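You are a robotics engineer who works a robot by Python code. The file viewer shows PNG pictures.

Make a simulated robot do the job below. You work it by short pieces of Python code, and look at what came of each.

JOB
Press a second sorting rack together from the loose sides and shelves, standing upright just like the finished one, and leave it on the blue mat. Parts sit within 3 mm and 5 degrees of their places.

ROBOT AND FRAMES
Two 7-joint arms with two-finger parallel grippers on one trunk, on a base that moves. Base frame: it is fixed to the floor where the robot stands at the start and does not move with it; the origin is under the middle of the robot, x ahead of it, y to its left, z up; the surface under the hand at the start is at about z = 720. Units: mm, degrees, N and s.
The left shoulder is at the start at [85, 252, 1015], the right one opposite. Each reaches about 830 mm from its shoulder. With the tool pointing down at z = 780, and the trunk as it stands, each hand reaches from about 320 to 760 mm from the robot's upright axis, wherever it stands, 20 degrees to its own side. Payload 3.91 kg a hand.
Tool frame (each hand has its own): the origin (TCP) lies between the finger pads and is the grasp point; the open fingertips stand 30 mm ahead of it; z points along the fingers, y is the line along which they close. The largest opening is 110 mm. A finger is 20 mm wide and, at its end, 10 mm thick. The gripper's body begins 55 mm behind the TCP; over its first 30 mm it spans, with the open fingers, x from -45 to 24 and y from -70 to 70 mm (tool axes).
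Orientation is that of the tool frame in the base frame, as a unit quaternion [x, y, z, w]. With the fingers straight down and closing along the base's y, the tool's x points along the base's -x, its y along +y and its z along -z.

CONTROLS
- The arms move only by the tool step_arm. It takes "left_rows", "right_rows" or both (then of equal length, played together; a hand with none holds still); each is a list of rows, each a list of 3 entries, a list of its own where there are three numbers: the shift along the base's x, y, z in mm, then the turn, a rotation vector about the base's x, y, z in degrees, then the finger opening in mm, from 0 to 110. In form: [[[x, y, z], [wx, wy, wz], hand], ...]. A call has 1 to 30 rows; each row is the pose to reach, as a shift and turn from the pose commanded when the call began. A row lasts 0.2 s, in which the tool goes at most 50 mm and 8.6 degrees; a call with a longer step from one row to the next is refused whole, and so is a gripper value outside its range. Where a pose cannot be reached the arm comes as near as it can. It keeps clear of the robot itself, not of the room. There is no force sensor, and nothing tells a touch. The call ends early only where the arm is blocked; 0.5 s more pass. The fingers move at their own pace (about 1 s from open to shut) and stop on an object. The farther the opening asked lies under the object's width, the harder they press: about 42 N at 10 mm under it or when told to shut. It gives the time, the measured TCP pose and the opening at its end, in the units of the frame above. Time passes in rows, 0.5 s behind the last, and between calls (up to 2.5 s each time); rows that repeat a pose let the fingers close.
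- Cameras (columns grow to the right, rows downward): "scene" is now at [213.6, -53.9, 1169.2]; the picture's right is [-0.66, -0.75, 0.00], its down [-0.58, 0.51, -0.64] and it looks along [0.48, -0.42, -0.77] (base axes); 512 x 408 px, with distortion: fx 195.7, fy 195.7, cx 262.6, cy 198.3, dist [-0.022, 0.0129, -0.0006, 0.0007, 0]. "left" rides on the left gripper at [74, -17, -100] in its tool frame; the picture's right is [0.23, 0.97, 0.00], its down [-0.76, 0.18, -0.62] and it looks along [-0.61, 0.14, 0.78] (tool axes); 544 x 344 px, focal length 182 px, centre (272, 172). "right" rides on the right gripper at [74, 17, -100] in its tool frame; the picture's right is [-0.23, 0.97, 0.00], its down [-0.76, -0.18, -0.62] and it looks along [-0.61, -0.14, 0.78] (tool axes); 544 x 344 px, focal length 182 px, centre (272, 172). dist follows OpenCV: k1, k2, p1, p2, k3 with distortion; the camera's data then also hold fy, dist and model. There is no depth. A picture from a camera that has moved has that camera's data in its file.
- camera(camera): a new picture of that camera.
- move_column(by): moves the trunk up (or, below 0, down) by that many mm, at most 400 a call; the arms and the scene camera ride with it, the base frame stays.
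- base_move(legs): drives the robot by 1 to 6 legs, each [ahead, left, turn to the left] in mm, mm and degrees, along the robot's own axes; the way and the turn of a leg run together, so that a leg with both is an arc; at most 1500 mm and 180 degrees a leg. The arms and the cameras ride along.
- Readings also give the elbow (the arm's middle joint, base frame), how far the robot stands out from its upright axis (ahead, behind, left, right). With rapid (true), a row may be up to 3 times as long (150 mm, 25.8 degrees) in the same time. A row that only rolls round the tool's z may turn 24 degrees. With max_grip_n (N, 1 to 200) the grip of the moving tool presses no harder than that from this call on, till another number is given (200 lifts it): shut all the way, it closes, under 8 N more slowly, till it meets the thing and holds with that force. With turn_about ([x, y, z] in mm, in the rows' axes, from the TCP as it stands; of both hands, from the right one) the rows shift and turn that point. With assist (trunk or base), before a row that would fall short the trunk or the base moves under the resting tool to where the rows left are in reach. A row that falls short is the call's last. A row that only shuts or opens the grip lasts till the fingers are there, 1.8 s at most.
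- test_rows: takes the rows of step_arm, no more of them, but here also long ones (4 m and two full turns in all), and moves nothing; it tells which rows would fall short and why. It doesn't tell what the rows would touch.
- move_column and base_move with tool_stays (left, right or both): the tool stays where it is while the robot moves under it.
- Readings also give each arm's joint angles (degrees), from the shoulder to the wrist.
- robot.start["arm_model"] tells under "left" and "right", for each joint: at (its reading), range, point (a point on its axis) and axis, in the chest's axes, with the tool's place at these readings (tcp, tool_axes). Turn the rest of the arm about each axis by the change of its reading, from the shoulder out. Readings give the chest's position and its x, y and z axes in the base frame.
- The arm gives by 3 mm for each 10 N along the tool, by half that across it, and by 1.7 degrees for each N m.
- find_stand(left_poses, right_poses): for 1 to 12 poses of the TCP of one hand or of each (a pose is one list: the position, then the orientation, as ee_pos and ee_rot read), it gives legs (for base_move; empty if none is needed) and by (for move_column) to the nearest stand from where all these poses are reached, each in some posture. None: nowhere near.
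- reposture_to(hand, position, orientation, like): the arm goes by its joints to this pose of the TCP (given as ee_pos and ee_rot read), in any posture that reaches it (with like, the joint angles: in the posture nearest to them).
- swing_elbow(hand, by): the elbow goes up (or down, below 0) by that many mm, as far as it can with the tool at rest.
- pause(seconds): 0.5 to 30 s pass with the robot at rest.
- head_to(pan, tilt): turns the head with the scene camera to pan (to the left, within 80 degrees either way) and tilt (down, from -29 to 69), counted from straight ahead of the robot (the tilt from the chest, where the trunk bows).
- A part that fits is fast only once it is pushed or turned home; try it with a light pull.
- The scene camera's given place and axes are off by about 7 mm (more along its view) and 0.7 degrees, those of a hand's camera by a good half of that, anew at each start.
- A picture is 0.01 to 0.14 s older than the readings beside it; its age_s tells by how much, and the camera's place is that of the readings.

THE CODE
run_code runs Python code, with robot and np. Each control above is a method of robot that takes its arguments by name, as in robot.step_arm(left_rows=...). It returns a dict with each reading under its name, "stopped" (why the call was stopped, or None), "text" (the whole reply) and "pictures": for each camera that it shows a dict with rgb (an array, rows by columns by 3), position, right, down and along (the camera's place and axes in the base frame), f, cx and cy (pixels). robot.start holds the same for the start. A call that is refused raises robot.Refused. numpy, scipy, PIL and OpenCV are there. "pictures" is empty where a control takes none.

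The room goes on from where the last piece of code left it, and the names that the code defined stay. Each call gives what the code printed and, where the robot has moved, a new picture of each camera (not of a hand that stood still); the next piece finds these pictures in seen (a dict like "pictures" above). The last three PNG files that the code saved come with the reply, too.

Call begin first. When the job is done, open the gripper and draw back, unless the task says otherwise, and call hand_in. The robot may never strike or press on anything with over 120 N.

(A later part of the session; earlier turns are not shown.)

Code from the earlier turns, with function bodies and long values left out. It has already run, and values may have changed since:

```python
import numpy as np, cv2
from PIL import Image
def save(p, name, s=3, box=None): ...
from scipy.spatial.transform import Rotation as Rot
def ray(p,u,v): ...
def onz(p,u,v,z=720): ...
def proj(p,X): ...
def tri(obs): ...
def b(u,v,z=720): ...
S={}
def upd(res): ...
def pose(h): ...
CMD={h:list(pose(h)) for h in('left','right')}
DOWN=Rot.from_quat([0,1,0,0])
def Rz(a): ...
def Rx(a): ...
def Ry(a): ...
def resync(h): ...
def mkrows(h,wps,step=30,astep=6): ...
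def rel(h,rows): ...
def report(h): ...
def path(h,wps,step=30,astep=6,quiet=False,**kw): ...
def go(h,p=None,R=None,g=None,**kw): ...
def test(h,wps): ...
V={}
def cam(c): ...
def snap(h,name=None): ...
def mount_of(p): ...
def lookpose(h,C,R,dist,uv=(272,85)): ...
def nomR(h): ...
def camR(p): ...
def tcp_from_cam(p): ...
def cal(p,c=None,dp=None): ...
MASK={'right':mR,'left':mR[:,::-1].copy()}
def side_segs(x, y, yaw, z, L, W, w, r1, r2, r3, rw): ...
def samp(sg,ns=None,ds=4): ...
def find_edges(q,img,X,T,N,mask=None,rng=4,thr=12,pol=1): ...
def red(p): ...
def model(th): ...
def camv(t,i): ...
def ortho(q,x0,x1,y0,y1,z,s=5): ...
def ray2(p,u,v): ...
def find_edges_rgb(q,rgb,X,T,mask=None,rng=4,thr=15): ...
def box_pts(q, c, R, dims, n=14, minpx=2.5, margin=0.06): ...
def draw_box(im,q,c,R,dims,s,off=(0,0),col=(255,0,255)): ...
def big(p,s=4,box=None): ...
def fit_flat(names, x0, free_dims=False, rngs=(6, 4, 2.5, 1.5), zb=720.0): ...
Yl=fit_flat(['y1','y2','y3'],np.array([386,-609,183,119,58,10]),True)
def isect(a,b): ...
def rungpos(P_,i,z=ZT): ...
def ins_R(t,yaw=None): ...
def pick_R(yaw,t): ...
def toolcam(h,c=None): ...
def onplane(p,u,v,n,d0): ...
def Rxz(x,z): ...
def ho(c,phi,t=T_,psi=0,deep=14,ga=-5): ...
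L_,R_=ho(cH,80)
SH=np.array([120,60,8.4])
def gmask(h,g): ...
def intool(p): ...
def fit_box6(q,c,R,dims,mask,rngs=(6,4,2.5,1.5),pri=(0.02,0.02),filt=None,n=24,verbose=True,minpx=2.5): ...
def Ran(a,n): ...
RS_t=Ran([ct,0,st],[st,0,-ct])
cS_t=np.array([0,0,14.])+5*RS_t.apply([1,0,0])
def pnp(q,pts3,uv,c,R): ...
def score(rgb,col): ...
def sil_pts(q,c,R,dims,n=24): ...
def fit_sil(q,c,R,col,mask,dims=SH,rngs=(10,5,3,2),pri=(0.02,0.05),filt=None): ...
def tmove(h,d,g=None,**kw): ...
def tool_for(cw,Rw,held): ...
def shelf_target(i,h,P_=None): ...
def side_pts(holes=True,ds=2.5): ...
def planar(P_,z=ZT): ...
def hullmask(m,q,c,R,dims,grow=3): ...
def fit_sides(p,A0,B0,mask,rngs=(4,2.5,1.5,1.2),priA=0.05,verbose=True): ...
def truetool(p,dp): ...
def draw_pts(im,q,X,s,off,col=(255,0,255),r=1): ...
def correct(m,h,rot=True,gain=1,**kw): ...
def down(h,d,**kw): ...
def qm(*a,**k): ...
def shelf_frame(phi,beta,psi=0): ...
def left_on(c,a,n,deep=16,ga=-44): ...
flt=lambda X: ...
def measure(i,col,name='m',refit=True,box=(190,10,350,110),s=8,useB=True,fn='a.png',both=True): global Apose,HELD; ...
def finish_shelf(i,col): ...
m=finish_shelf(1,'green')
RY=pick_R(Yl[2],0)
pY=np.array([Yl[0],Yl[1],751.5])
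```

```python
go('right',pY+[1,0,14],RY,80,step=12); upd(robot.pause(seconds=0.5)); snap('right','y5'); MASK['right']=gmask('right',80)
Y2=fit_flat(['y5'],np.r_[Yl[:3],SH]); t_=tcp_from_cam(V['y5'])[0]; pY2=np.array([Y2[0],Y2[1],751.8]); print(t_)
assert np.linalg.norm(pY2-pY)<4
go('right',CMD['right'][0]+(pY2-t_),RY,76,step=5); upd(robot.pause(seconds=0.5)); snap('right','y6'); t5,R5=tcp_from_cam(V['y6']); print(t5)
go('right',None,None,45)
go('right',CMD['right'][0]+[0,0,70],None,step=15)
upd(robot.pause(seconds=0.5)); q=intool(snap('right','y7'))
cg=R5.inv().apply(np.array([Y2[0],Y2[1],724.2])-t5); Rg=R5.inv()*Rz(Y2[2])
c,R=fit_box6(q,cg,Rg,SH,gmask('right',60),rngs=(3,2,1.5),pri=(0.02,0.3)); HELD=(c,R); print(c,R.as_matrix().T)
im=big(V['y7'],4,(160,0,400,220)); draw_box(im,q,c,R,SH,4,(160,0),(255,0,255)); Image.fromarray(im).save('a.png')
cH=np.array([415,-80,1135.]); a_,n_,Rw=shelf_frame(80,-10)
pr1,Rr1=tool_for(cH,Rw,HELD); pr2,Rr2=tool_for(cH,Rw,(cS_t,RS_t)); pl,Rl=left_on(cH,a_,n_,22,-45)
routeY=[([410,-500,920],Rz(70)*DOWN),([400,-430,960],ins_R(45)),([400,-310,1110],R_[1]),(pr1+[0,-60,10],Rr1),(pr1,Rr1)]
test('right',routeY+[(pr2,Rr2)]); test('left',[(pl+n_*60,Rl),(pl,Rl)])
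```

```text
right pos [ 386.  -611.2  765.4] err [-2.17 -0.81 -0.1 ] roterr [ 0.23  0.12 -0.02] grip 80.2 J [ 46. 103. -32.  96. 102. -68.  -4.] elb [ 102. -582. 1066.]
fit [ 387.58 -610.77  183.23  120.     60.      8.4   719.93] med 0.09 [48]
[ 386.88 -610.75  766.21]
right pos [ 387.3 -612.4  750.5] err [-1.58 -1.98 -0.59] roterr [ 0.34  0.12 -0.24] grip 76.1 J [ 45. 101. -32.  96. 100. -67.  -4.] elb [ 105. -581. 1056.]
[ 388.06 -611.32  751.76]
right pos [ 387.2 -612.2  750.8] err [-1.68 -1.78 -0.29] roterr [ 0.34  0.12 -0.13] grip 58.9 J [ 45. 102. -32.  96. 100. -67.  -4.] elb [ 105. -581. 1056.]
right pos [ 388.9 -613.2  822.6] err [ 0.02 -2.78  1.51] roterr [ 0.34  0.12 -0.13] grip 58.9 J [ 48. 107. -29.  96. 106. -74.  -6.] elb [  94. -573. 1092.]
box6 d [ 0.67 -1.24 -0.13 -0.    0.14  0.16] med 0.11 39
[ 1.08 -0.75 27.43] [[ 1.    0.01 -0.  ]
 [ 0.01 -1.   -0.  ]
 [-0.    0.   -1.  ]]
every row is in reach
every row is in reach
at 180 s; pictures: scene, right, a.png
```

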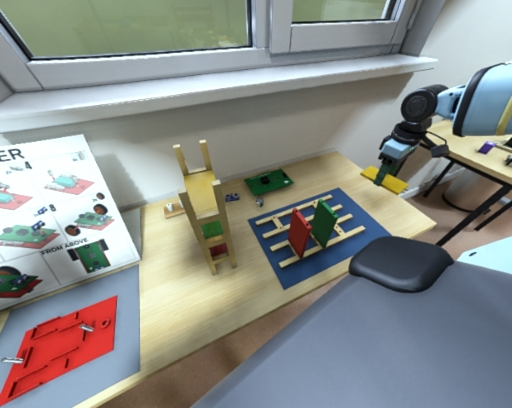

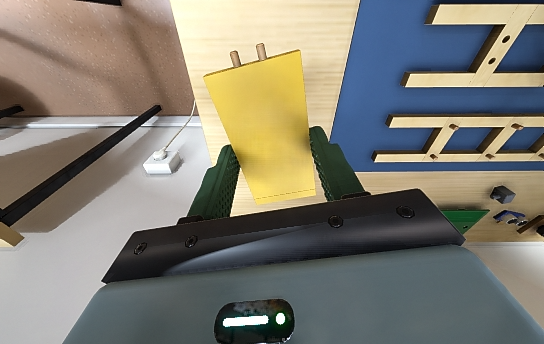

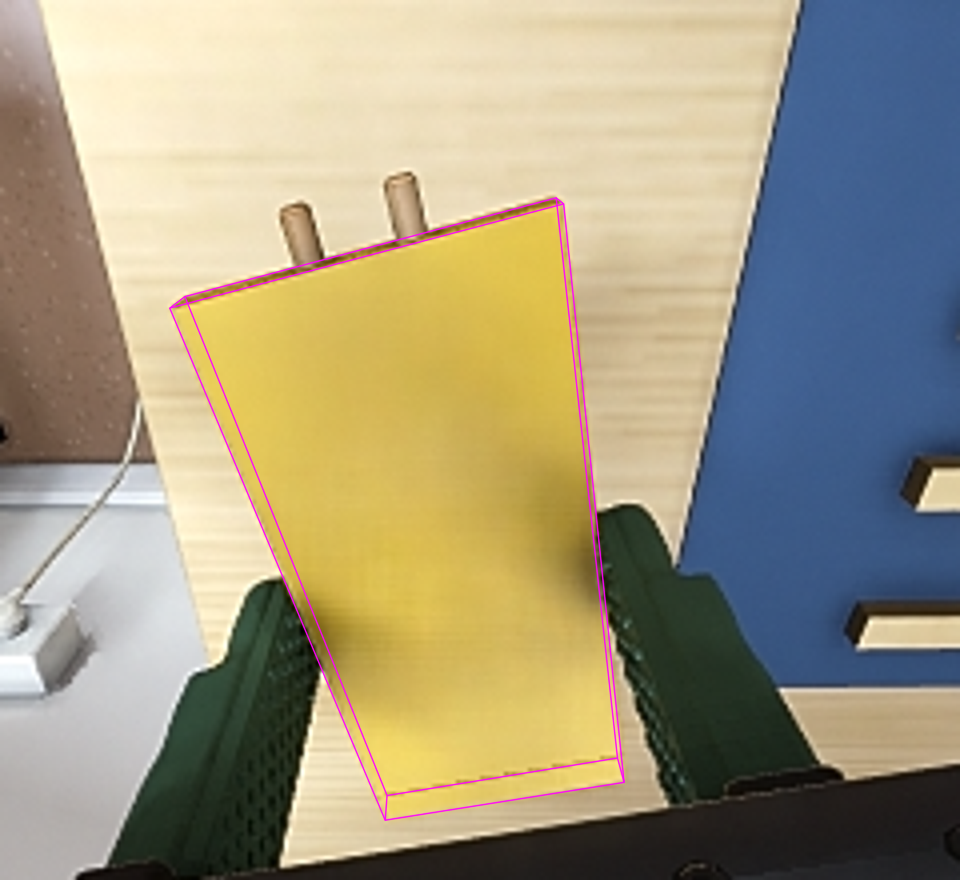

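```python
for w in routeY:
    res=go('right',*w)
    assert not res['stopped']
go('left',pl+n_*60,Rl,86); upd(robot.pause(seconds=0.5))
fltL=lambda X:(X[:,0]<-16)|(X[:,0]>16)
p=snap('left','g7l'); ql=intool(p); RL_t=Rl.inv()*Rw; cL_t=np.array([-45,0,22.])
c,R=fit_sil(ql,cL_t+[0,2,63],RL_t,'yellow',gmask('left',86),rngs=(8,5,3,2),pri=(0.02,0.3),filt=fltL); print(c-cL_t)
im=big(p,4,(160,40,400,230)); draw_box(im,ql,c,R,SH,4,(160,40),(255,0,255)); Image.fromarray(im).save('a.png')
```

```text
right pos [ 405.8 -499.5  919.8] err [-4.2  0.5 -0.2] roterr [-0.25 -0.04 -0.2 ] grip 58.9 J [ 42. 107.  -1. 110. 108. -90. -51.] elb [ 105. -570. 1103.]
right pos [ 398.8 -431.1  961.8] err [-1.2 -1.1  1.8] roterr [-0.21 -0.06 -0.06] grip 58.9 J [ 75. 103. -32. 106. 145. -81. -74.] elb [  70. -583. 1065.]
right pos [ 397.8 -313.4 1111.3] err [-2.2 -3.4  1.3] roterr [-0.1   0.38 -0.05] grip 58.9 J [ 98.  71. -14. 108. 138. -92. -40.] elb [ 205. -563.  975.]
right pos [ 409.5 -167.3 1150.2] err [-4.66 -0.44 -0.45] roterr [-0.23  0.13  0.37] grip 58.9 J [102.  52. -22. 117. 133. -65. -30.] elb [ 294. -507.  946.]
right pos [ 412.6 -106.6 1140.3] err [-1.56  0.26 -0.35] roterr [-0.29  0.06  0.32] grip 58.9 J [106.  46. -29. 120. 124. -59. -24.] elb [ 324. -481.  944.]
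left pos [ 406.6    9.7 1163.6] err [-0.59  1.25 -0.8 ] roterr [0.2  0.   0.18] grip 86.3 J [116.  42. -53. 125. 119. -20. 156.] elb [353. 457. 974.]
sil d [-0.51  1.3  -0.21 -3.2  -0.96  0.2 ] med 0.33 79
[-0.51  3.3  62.79]
at 191 s; pictures: scene, right, left, a.png
```

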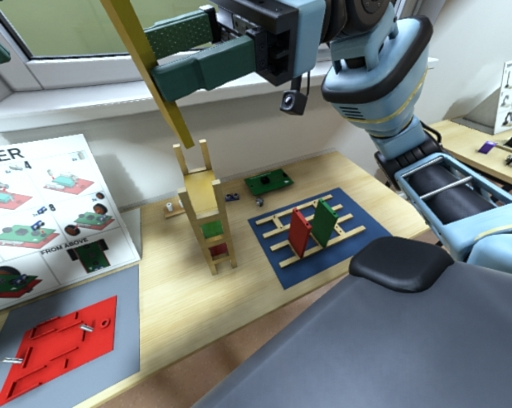

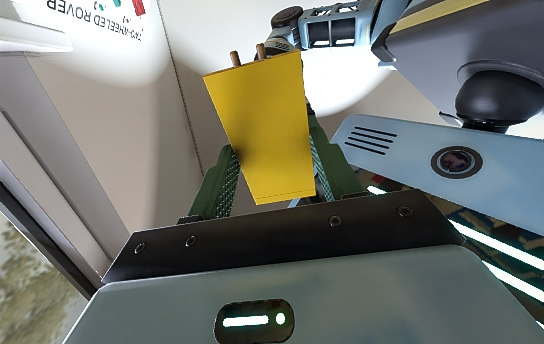

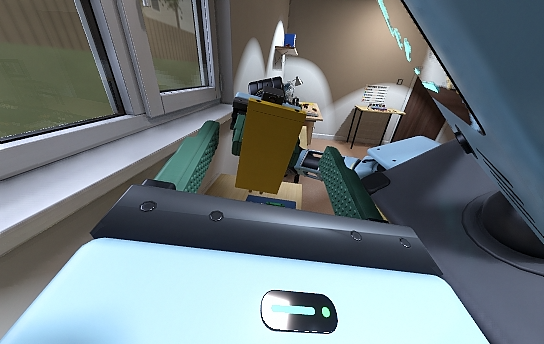

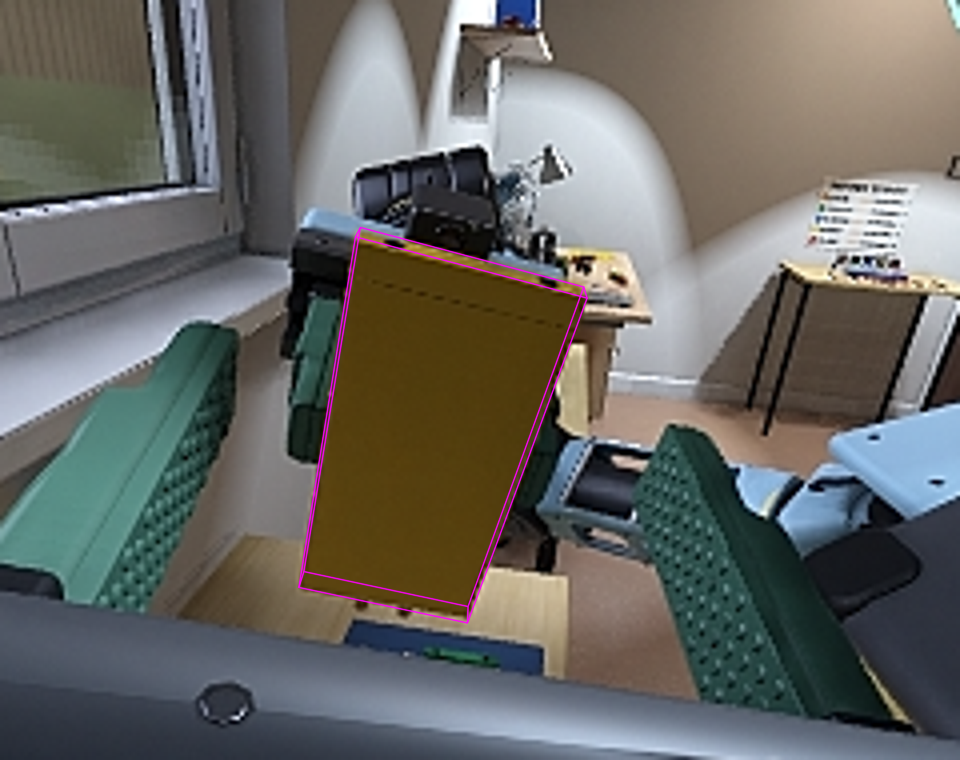

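```python
tmove('left',(c-cL_t)-[0,0,18],80,step=12); upd(robot.pause(seconds=0.5))
p=snap('left','g8l'); ql=intool(p)
c,R=fit_sil(ql,cL_t+[0,0,18],RL_t,'yellow',gmask('left',80),rngs=(5,3,2),pri=(0.05,2),filt=fltL); print(c-cL_t)
assert np.abs(c-cL_t-[0,0,18]).max()<5
tmove('left',(c-cL_t)-[0,0,1],76,step=8); upd(robot.pause(seconds=0.5))
p=snap('left','g9l'); ql=intool(p)
c,R=fit_sil(ql,cL_t,RL_t,'yellow',gmask('left',76),rngs=(5,3,2),pri=(0.05,2),filt=fltL); print(c-cL_t)
assert np.abs(c-cL_t).max()<4
go('left',None,None,45)
assert 55<S['left_gripper_width']<62
go('right',None,None,86)
pr1c,Rr1c=CMD['right']; cw=pr1c+Rr1c.apply(HELD[0]); Rw_=Rr1c*HELD[1]
pr2,Rr2=tool_for(cw,Rw_,(cS_t,RS_t)); z2=Rr2.apply([0,0,1])
path('right',[(pr1c-Rr1c.apply([0,0,30]),Rr1c),(pr2-z2*55,Rr2)],step=15)
upd(robot.pause(seconds=0.5)); q=intool(snap('right','h1'))
c,R=fit_sil(q,cS_t+[0,0,55],RS_t,'yellow',gmask('right',86),rngs=(6,3,2),pri=(0.02,0.3),filt=flt); print(c-cS_t)
c,R=fit_box6(q,c,R,SH,gmask('right',86),rngs=(1.5,1.2),filt=flt); print(c-cS_t,np.degrees((R*RS_t.inv()).as_rotvec()))
im=big(V['h1'],4,(160,0,400,220)); draw_box(im,q,c,R,SH,4,(160,0),(255,0,255)); Image.fromarray(im).save('a.png')
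```

```text
left pos [ 404.3  -34.  1168.2] err [ 0.27  1.84 -2.92] roterr [0.17 0.13 0.4 ] grip 80.3 J [128.  38. -66. 123. 114. -11. 162.] elb [ 367.  439. 1024.]
sil d [ 3.93  0.06 -2.07 -0.03  0.02 -0.03] med 0.31 46
[ 3.93  0.06 15.93]
left pos [ 404.   -49.7 1175.5] err [ 0.72  0.17 -2.01] roterr [0.19 0.13 0.28] grip 76.0 J [132.  37. -70. 122. 117.  -7. 161.] elb [ 369.  426. 1046.]
sil d [-1.13  1.63  0.5  -0.05 -0.02  0.02] med 0.45 39
[-1.13  1.63  0.5 ]
left pos [ 403.9  -49.6 1175.9] err [ 0.62  0.27 -1.61] roterr [0.37 0.18 0.24] grip 59.1 J [132.  37. -70. 122. 117.  -7. 161.] elb [ 368.  428. 1046.]
right pos [ 412.4 -106.7 1139.9] err [-1.76  0.16 -0.75] roterr [-0.2  -0.01  0.04] grip 85.5 J [106.  46. -30. 121. 124. -58. -25.] elb [ 322. -482.  946.]
right pos [ 406.5 -132.1 1186. ] err [-1.28 -1.58  0.53] roterr [0.42 0.17 0.11] grip 85.5 J [135.  42. -40. 107. 122. -90. -13.] elb [ 341. -460. 1068.]
sil d [ 1.11 -0.92  2.73 -0.97  1.86 -0.63] med 0.23 80
[ 1.11 -0.92 57.73]
box6 d [-0.05  0.07 -0.48  1.07 -1.26  0.46] med 0.1 79
[ 1.07 -0.86 57.25] [ 0.1   0.6  -0.17]
at 198 s; pictures: scene, right, left, a.png
```

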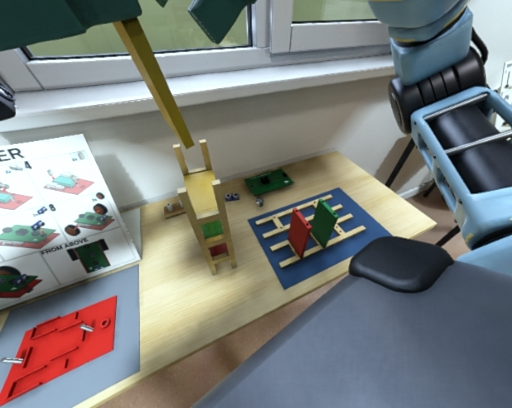

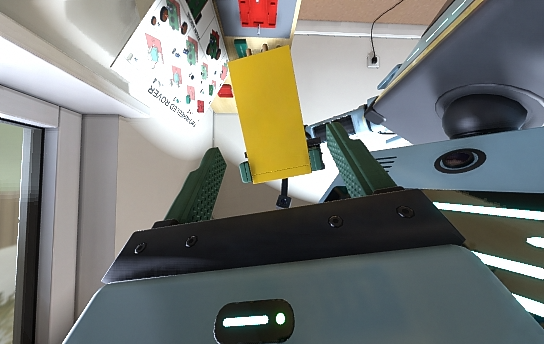

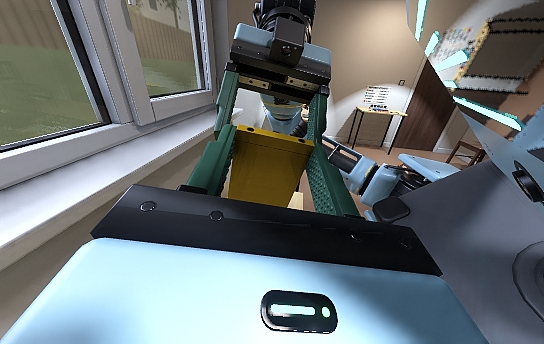

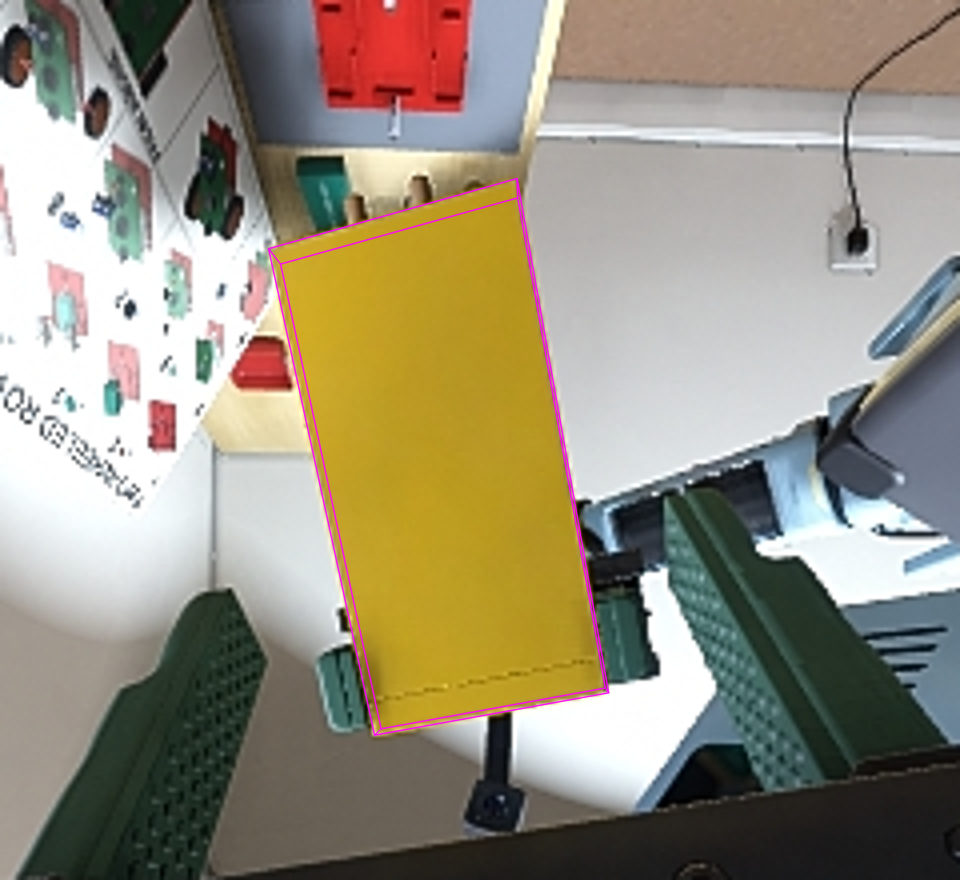

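```python
Rfull=R; col='yellow'
tmove('right',(c-cS_t)-[0,0,16],80,step=12); upd(robot.pause(seconds=0.5)); q=intool(snap('right','h2'))
c,R=fit_sil(q,cS_t+[0,0,16],Rfull,col,gmask('right',80),rngs=(5,3,2),pri=(0.02,0.5),filt=flt); c,R=fit_box6(q,c,Rfull,SH,gmask('right',80),rngs=(1.5,1.2),pri=(0.02,0.4),filt=flt); print(c-cS_t)
assert np.abs(c-cS_t-[0,0,16]).max()<5
tmove('right',(c-cS_t)+[0,0.7,0],76,step=8); upd(robot.pause(seconds=0.5)); q=intool(snap('right','h3'))
c,R=fit_sil(q,cS_t,Rfull,col,gmask('right',76),rngs=(5,3,2),pri=(0.02,0.5),filt=flt); c,R=fit_box6(q,c,Rfull,SH,gmask('right',76),rngs=(1.5,1.2),pri=(0.02,0.4),filt=flt); print(c-cS_t)
assert np.abs(c-cS_t).max()<3
go('right',None,None,45)
assert 55<S['right_gripper_width']<62
go('left',None,None,85); tmove('left',[0,0,-80],85)
upd(robot.pause(seconds=0.5)); q=intool(snap('right','h4'))
c,R=fit_sil(q,cS_t,Rfull,col,gmask('right',60),rngs=(5,3,2),pri=(0.02,0.5)); c,R=fit_box6(q,c,Rfull,SH,gmask('right',60),rngs=(1.5,1.2),pri=(0.02,0.3)); print(c-cS_t,np.degrees((R*RS_t.inv()).as_rotvec()))
HELD=(c,R)
go('left',[400,150,1140],None,85,quiet=True)
p,Rt=tool_for(*shelf_target(0,40),HELD); print(p)
test('right',[([400,-250,1120],Rt),([385,-380,1020],Rt),(p+[0,-10,100],Rt),(p,Rt)])
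go('right',[400,-250,1120],Rt); go('right',[385,-380,1020],Rt)
```

```text
right pos [ 412.  -100.9 1156.2] err [-0.58 -0.41 -1.36] roterr [0.35 0.09 0.08] grip 79.7 J [130.  40. -42. 112. 117. -85. -12.] elb [ 351. -451. 1057.]
sil d [-1.43  0.72  0.2   0.15 -0.74 -0.38] med 0.3 58
box6 d [-0.59 -0.14 -1.03 -0.01  0.14  0.1 ] med 0.08 56
[-2.02  0.59 15.18]
right pos [ 411.   -89.2 1150. ] err [-1.41 -1.32  1.22] roterr [0.42 0.17 0.11] grip 75.7 J [129.  39. -43. 113. 116. -84. -10.] elb [ 356. -443. 1056.]
sil d [ 2.09  0.3   1.63 -0.21 -0.82 -0.65] med 0.19 57
box6 d [-0.73 -0.08 -0.31  0.19  0.38  0.05] med 0.14 55
[1.36 0.22 1.31]
right pos [ 410.7  -89.3 1150.3] err [-1.71 -1.42  1.52] roterr [0.24 0.13 0.17] grip 59.0 J [129.  39. -43. 113. 116. -84. -10.] elb [ 356. -443. 1056.]
left pos [ 404.7  -49.7 1175.1] err [ 1.42  0.17 -2.41] roterr [0.26 0.05 0.12] grip 84.7 J [130.  37. -71. 122. 116.  -7. 160.] elb [ 366.  430. 1048.]
left pos [ 405.2   27.2 1162.4] err [ 1.92 -1.71 -1.22] roterr [ 0.23 -0.04  0.47] grip 84.7 J [113.  46. -52. 127. 127. -20. 147.] elb [332. 474. 980.]
sil d [ 1.43 -0.75  2.24  0.25  0.02 -0.04] med 0.18 49
box6 d [ 0.38  0.01 -1.4   0.01 -0.61  0.02] med 0.1 48
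[ 1.81 -0.74  0.84] [ 0.11 -0.   -0.15]
[ 360.5  -416.19  846.4 ]
every row is in reach
right pos [ 399.1 -252.1 1121.3] err [-0.9 -2.1  1.3] roterr [-0.06 -0.17  0.16] grip 59.0 J [107.  69. -26. 117. 133. -81. -20.] elb [ 215. -556.  996.]
right pos [ 385.3 -380.5 1021.9] err [ 0.3 -0.5  1.9] roterr [-0.06 -0.09  0.02] grip 59.0 J [ 84. 103. -36. 111. 157. -76. -70.] elb [  57. -580. 1065.]
at 209 s; pictures: scene, right, left
```

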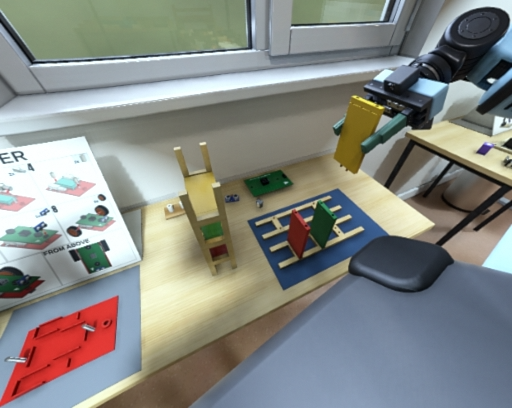

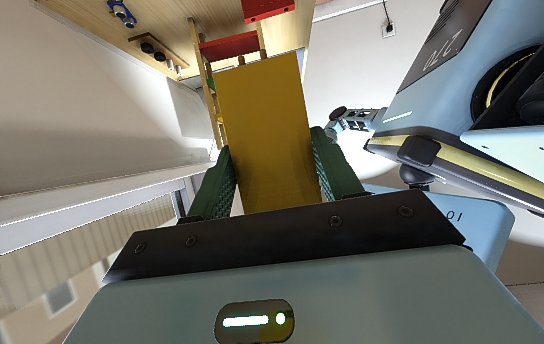

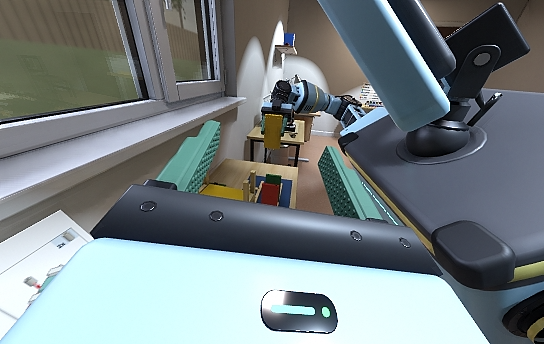

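```python
go('right',p+[0,-8,100],Rt); go('right',p+[1.5,0,-15],Rt); upd(robot.pause(seconds=0.5))
m=qm(0,'yellow'); correct(m,6); upd(robot.pause(seconds=0.5)); m=qm(0,'yellow')
correct(m,3.5,rot=False,quiet=True); m=qm(0,'yellow')
```

```text
right pos [ 362.4 -424.4  943.8] err [ 1.9  -0.21 -2.6 ] roterr [-0.06 -0.09  0.02] grip 59.0 J [ 84. 110. -55. 110. 160. -75. -90.] elb [  24. -571. 1083.]
right pos [ 360.5 -420.   832.3] err [-1.5  -3.81  0.9 ] roterr [-0.06 -0.09  0.02] grip 59.0 J [  81.  105.  -69.  110.  157.  -64. -104.] elb [  51. -580. 1059.]
TIP (across,along,up) [ 0.3  -3.45 18.87] gap 26.87 rot [-0.31 -0.19  0.  ] | held [ 1.79 -0.72  0.67] [ 0.11  0.17 -0.26] | tool-cmd [-1.56 -2.65  1.79] A [ 373.91 -343.19   -9.63]
right pos [ 361.7 -412.2  819.1] err [-0.93  0.75  0.63] roterr [-0.13  0.25  0.11] grip 59.0 J [  80.  104.  -70.  110.  157.  -63. -104.] elb [  56. -582. 1053.]
TIP (across,along,up) [-0.66  3.07  6.01] gap 14.0 rot [-0.45  0.27  0.09] | held [ 1.57 -0.73  0.89] [ 0.06  0.54 -0.23] | tool-cmd [-1.47  0.13  1.74] A [ 373.93 -343.47   -9.68]
TIP (across,along,up) [0.15 0.98 3.73] gap 11.73 rot [-0.58  0.22  0.11] | held [ 1.49 -0.75  0.95] [ 0.    0.7  -0.25] | tool-cmd [-1.42  0.68  1.93] A [ 373.8  -343.63   -9.59]
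at 213 s; pictures: scene, right, a.png
```

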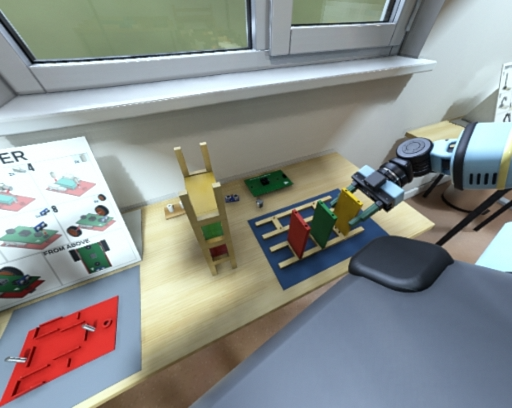

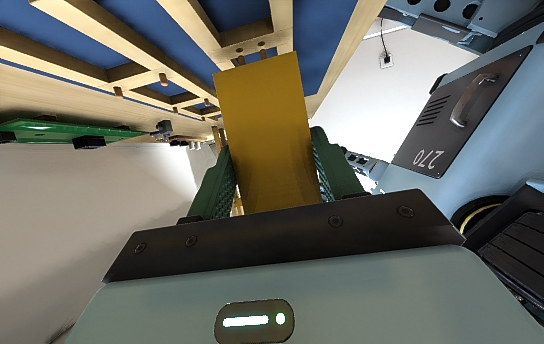

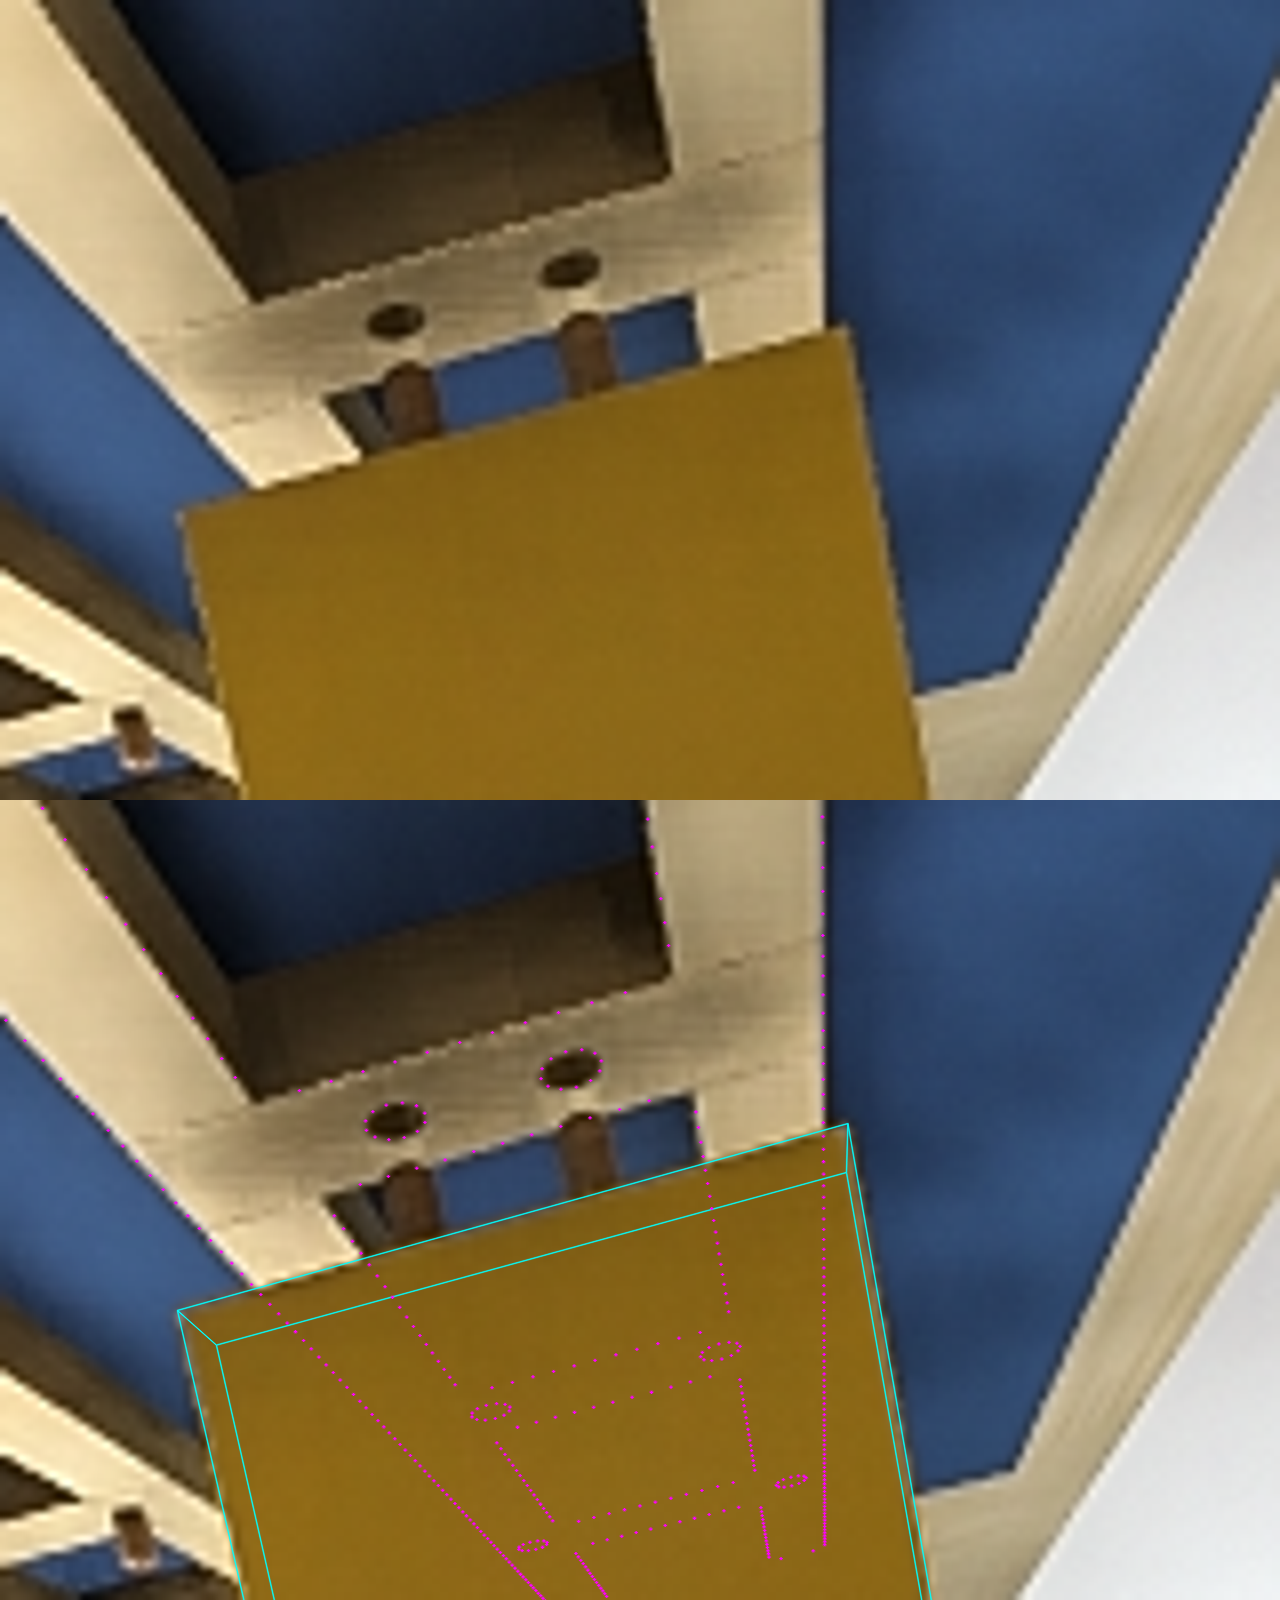

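```python
correct(m,1.8,rot=False,gain=0.6,quiet=True); m=qm(0,'yellow',both=False)
if np.hypot(*m['tip'][:2])<0.9:
    correct(m,-2.0,rot=False,gain=0.5,quiet=True); upd(robot.pause(seconds=0.5)); m=qm(0,'yellow',both=False)
```

```text
TIP (across,along,up) [ 0.01 -1.05  2.02] gap 10.02 rot [-0.99  0.29 -0.06] | held [ 1.44 -0.79  0.5 ] [ 0.09  1.05 -0.19] | tool-cmd [-1.62  0.13  1.87] A [ 373.93 -343.47   -9.69]
at 214 s; pictures: scene, a.png
```

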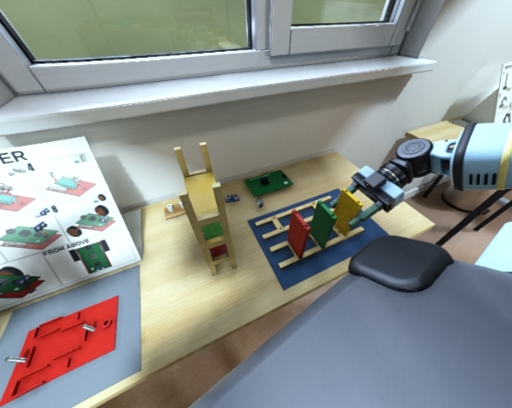

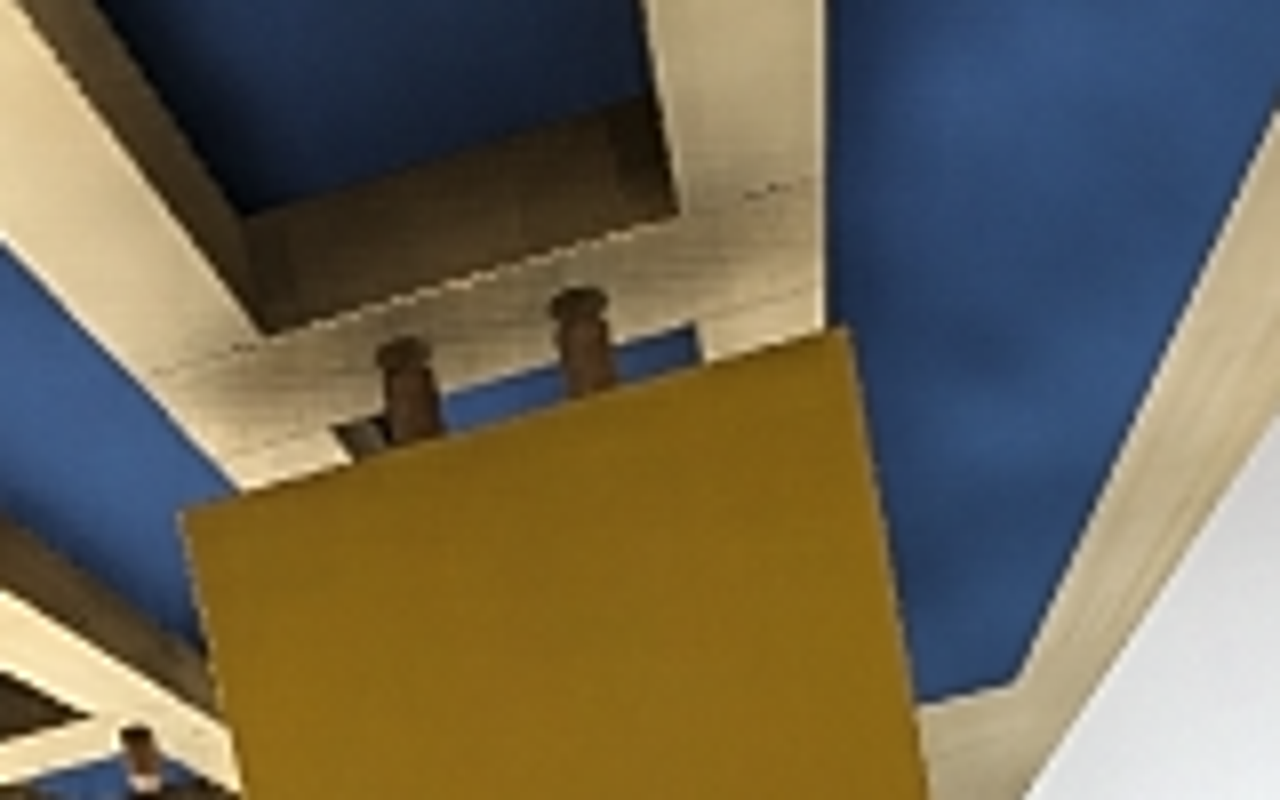

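```python
HELD=(cS_t+[1.65,-0.74,0.85],Rot.from_rotvec(np.radians([0.08,0.35,-0.2]))*RS_t)
m=qm(0,'yellow',both=False,refit=False)
correct(m,-2.0,rot=False,gain=0.8,quiet=True); upd(robot.pause(seconds=0.5)); m=qm(0,'yellow',both=False,refit=False)
```

```text
TIP (across,along,up) [-0.04 -0.03  1.65] gap 9.65 rot [-0.28  0.29 -0.05] | held [ 1.65 -0.74  0.85] [ 0.08  0.35 -0.2 ] | tool-cmd [-1.63  0.12  1.87] A [ 373.92 -343.47   -9.69]
TIP (across,along,up) [ 0.08  0.86 -1.44] gap 6.56 rot [-0.34  0.35  0.05] | held [ 1.65 -0.74  0.85] [ 0.08  0.35 -0.2 ] | tool-cmd [-1.43  0.41  2.45] A [ 373.93 -343.87   -9.72]
at 215 s; pictures: scene, a.png
```

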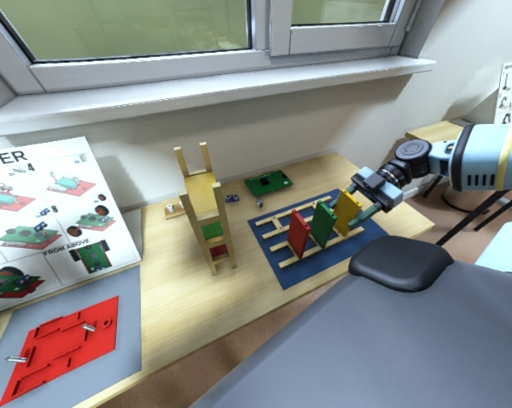

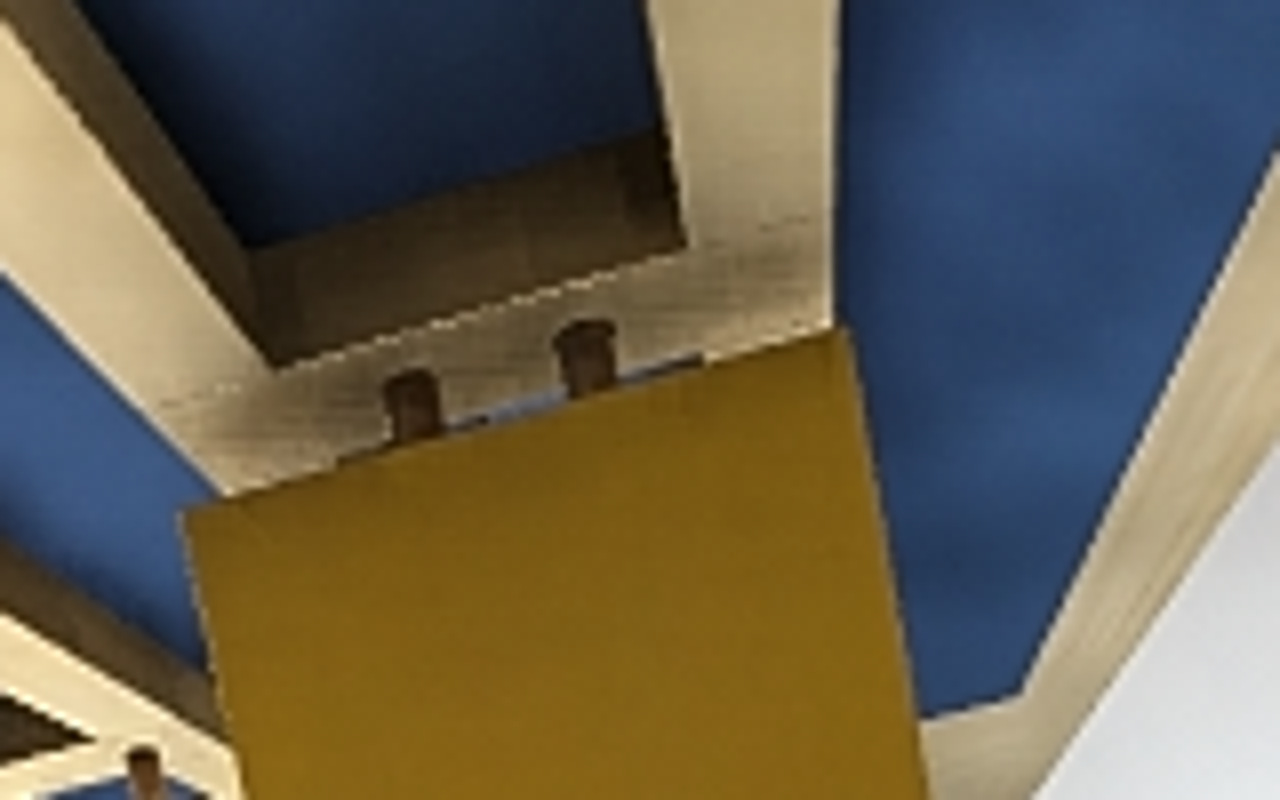

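```python
for k in range(7):
    down('right',2); m=qm(0,'yellow',both=False,refit=False)
    if m['gap']<0.4 or (m['t']-CMD['right'][0])[2]>10.5: break
if m['gap']<0.6: m=finish_shelf(0,'yellow')
```

```text
TIP (across,along,up) [ 0.14  0.99 -1.97] gap 6.03 rot [ 0.06  0.18 -0.02] | held [ 1.65 -0.74  0.85] [ 0.08  0.35 -0.2 ] | tool-cmd [-1.72 -0.05  3.83] A [ 373.85 -343.91   -9.68]
TIP (across,along,up) [ 0.16  1.02 -2.96] gap 5.04 rot [ 0.43  0.05 -0.11] | held [ 1.65 -0.74  0.85] [ 0.08  0.35 -0.2 ] | tool-cmd [-2.06 -0.57  4.77] A [ 373.67 -343.96   -9.6 ]
TIP (across,along,up) [ 0.11  1.14 -3.77] gap 4.23 rot [0.55 0.   0.03] | held [ 1.65 -0.74  0.85] [ 0.08  0.35 -0.2 ] | tool-cmd [-2.13 -0.71  5.93] A [ 373.91 -344.1    -9.75]
TIP (across,along,up) [ 0.12  1.18 -7.06] gap 0.94 rot [ 0.4   0.1  -0.06] | held [ 1.65 -0.74  0.85] [ 0.08  0.35 -0.2 ] | tool-cmd [-2.05 -0.54  4.67] A [ 373.77 -344.15   -9.72]
TIP (across,along,up) [ 0.16  1.24 -8.04] gap -0.04 rot [ 0.3   0.06 -0.1 ] | held [ 1.65 -0.74  0.85] [ 0.08  0.35 -0.2 ] | tool-cmd [-2.09 -0.44  5.71] A [ 373.68 -344.24   -9.69]
TIP (across,along,up) [ 0.14  1.18 -8.1 ] gap -0.1 rot [ 0.02  0.09 -0.1 ] | held [ 1.61 -0.74  1.02] [ 0.07  0.58 -0.18] | tool-cmd [-2.07 -0.4   7.71] A [ 373.67 -344.31   -9.68]
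TIP (across,along,up) [ 0.11  0.91 -7.98] gap 0.02 rot [-0.41  0.18 -0.03] | held [ 1.51 -0.72  1.07] [ 0.01  0.76 -0.15] | tool-cmd [-0.64  0.79  2.32] A [ 374.98 -343.32   -9.71]
at 221 s; pictures: scene, right, a.png
```

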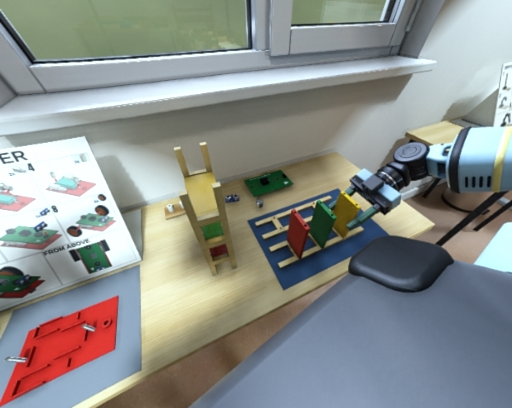

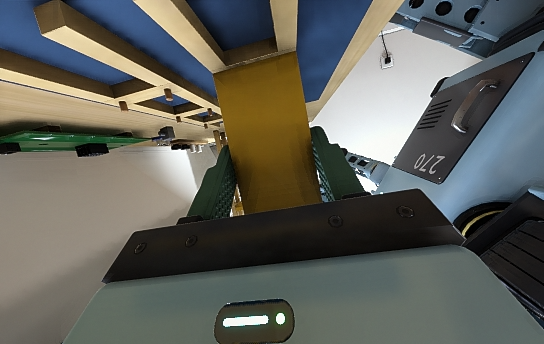

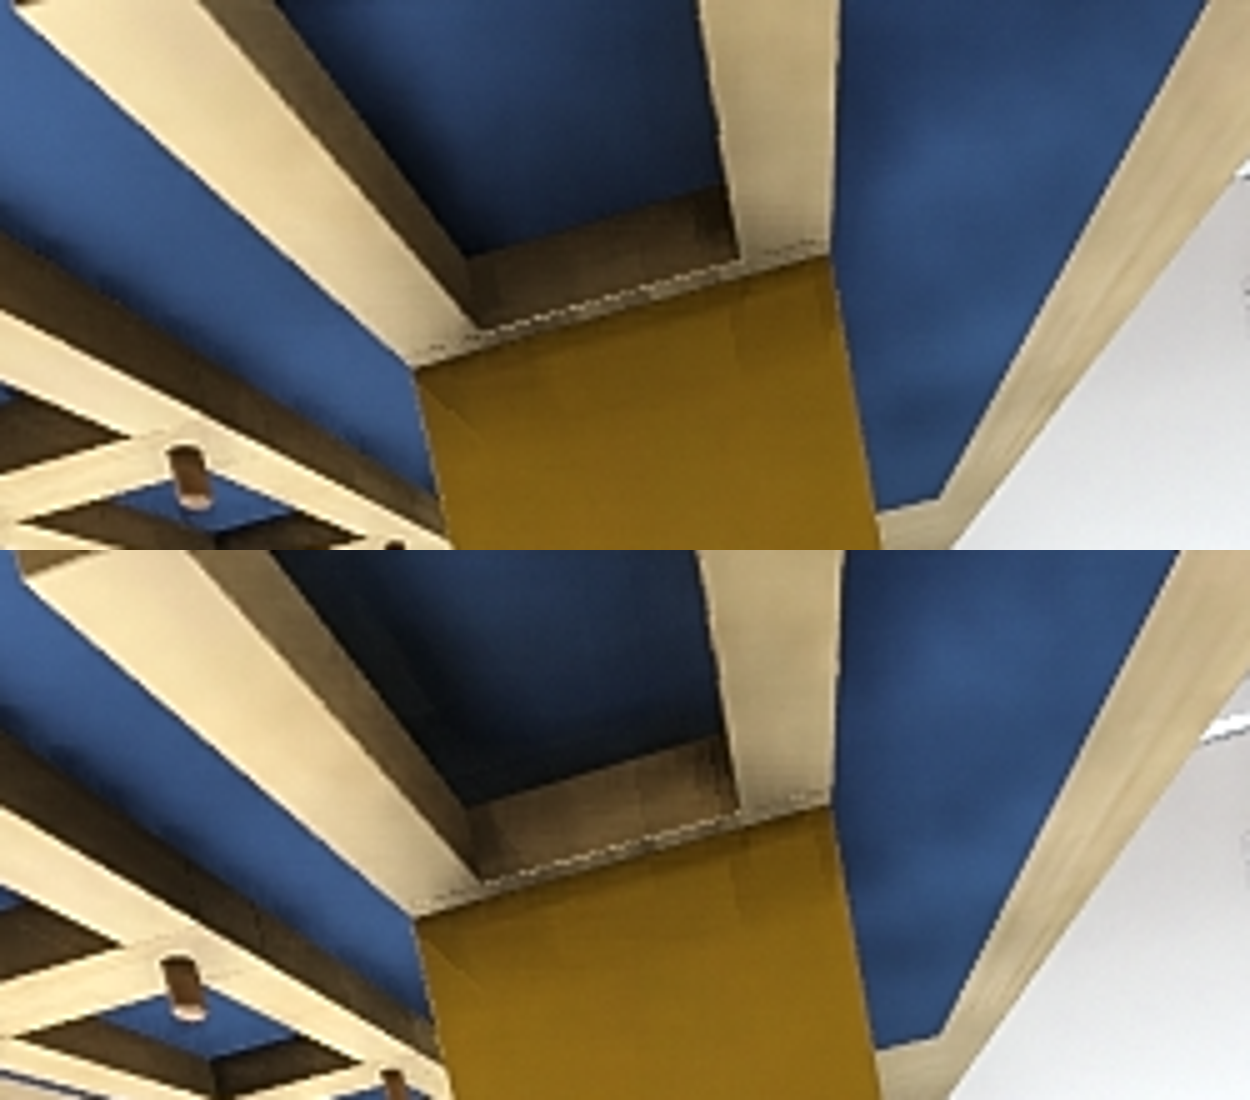

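```python
Apose=m['A'].copy(); DONE=[0,1,2]
p0=CMD['right'][0].copy(); nA=Rz(Apose[2]).apply([1,0,0])
path('right',[(p0+[0,0,8],None),(p0-28*nA+[0,0,8],None),(p0-28*nA+[0,0,2],None)],step=6)
go('right',p0-28*nA,None,step=2); Apose[:2]-=28*nA[:2]
DONE=[1,2]; m=qm(0,'yellow',both=True,refit=False); Apose=m['A'].copy(); DONE=[0,1,2]
go('right',CMD['right'][0]+[0,0,1],None,80,quiet=True)
tmove('right',[0,0,-60],80,step=15)
```

```text
right pos [ 333.9 -412.2  805.9] err [-1.47 -0.95  0.  ] roterr [0.11 0.12 0.14] grip 59.0 J [  79.  107.  -74.  113.  159.  -61. -110.] elb [  44. -577. 1066.]
right pos [ 333.9 -412.2  805.9] err [-1.47 -0.95  2.  ] roterr [ 0.1  -0.02  0.06] grip 59.0 J [  79.  107.  -74.  113.  159.  -61. -110.] elb [  44. -577. 1066.]
TIP (across,along,up) [ 0.11  0.87 -7.85] gap 0.15 rot [-0.41  0.22  0.17] | held [ 1.51 -0.72  1.07] [ 0.01  0.76 -0.15] | tool-cmd [-1.71 -0.13  2.45] A [ 346.45 -339.49   -9.9 ]
right pos [ 325.5 -463.7  837.6] err [-1.47 -2.1   1.18] roterr [ 0.1  -0.02  0.06] grip 80.1 J [  80.  110.  -73.  106.  161.  -71. -112.] elb [  30. -572. 1079.]
at 225 s; pictures: scene, right, a.png
```

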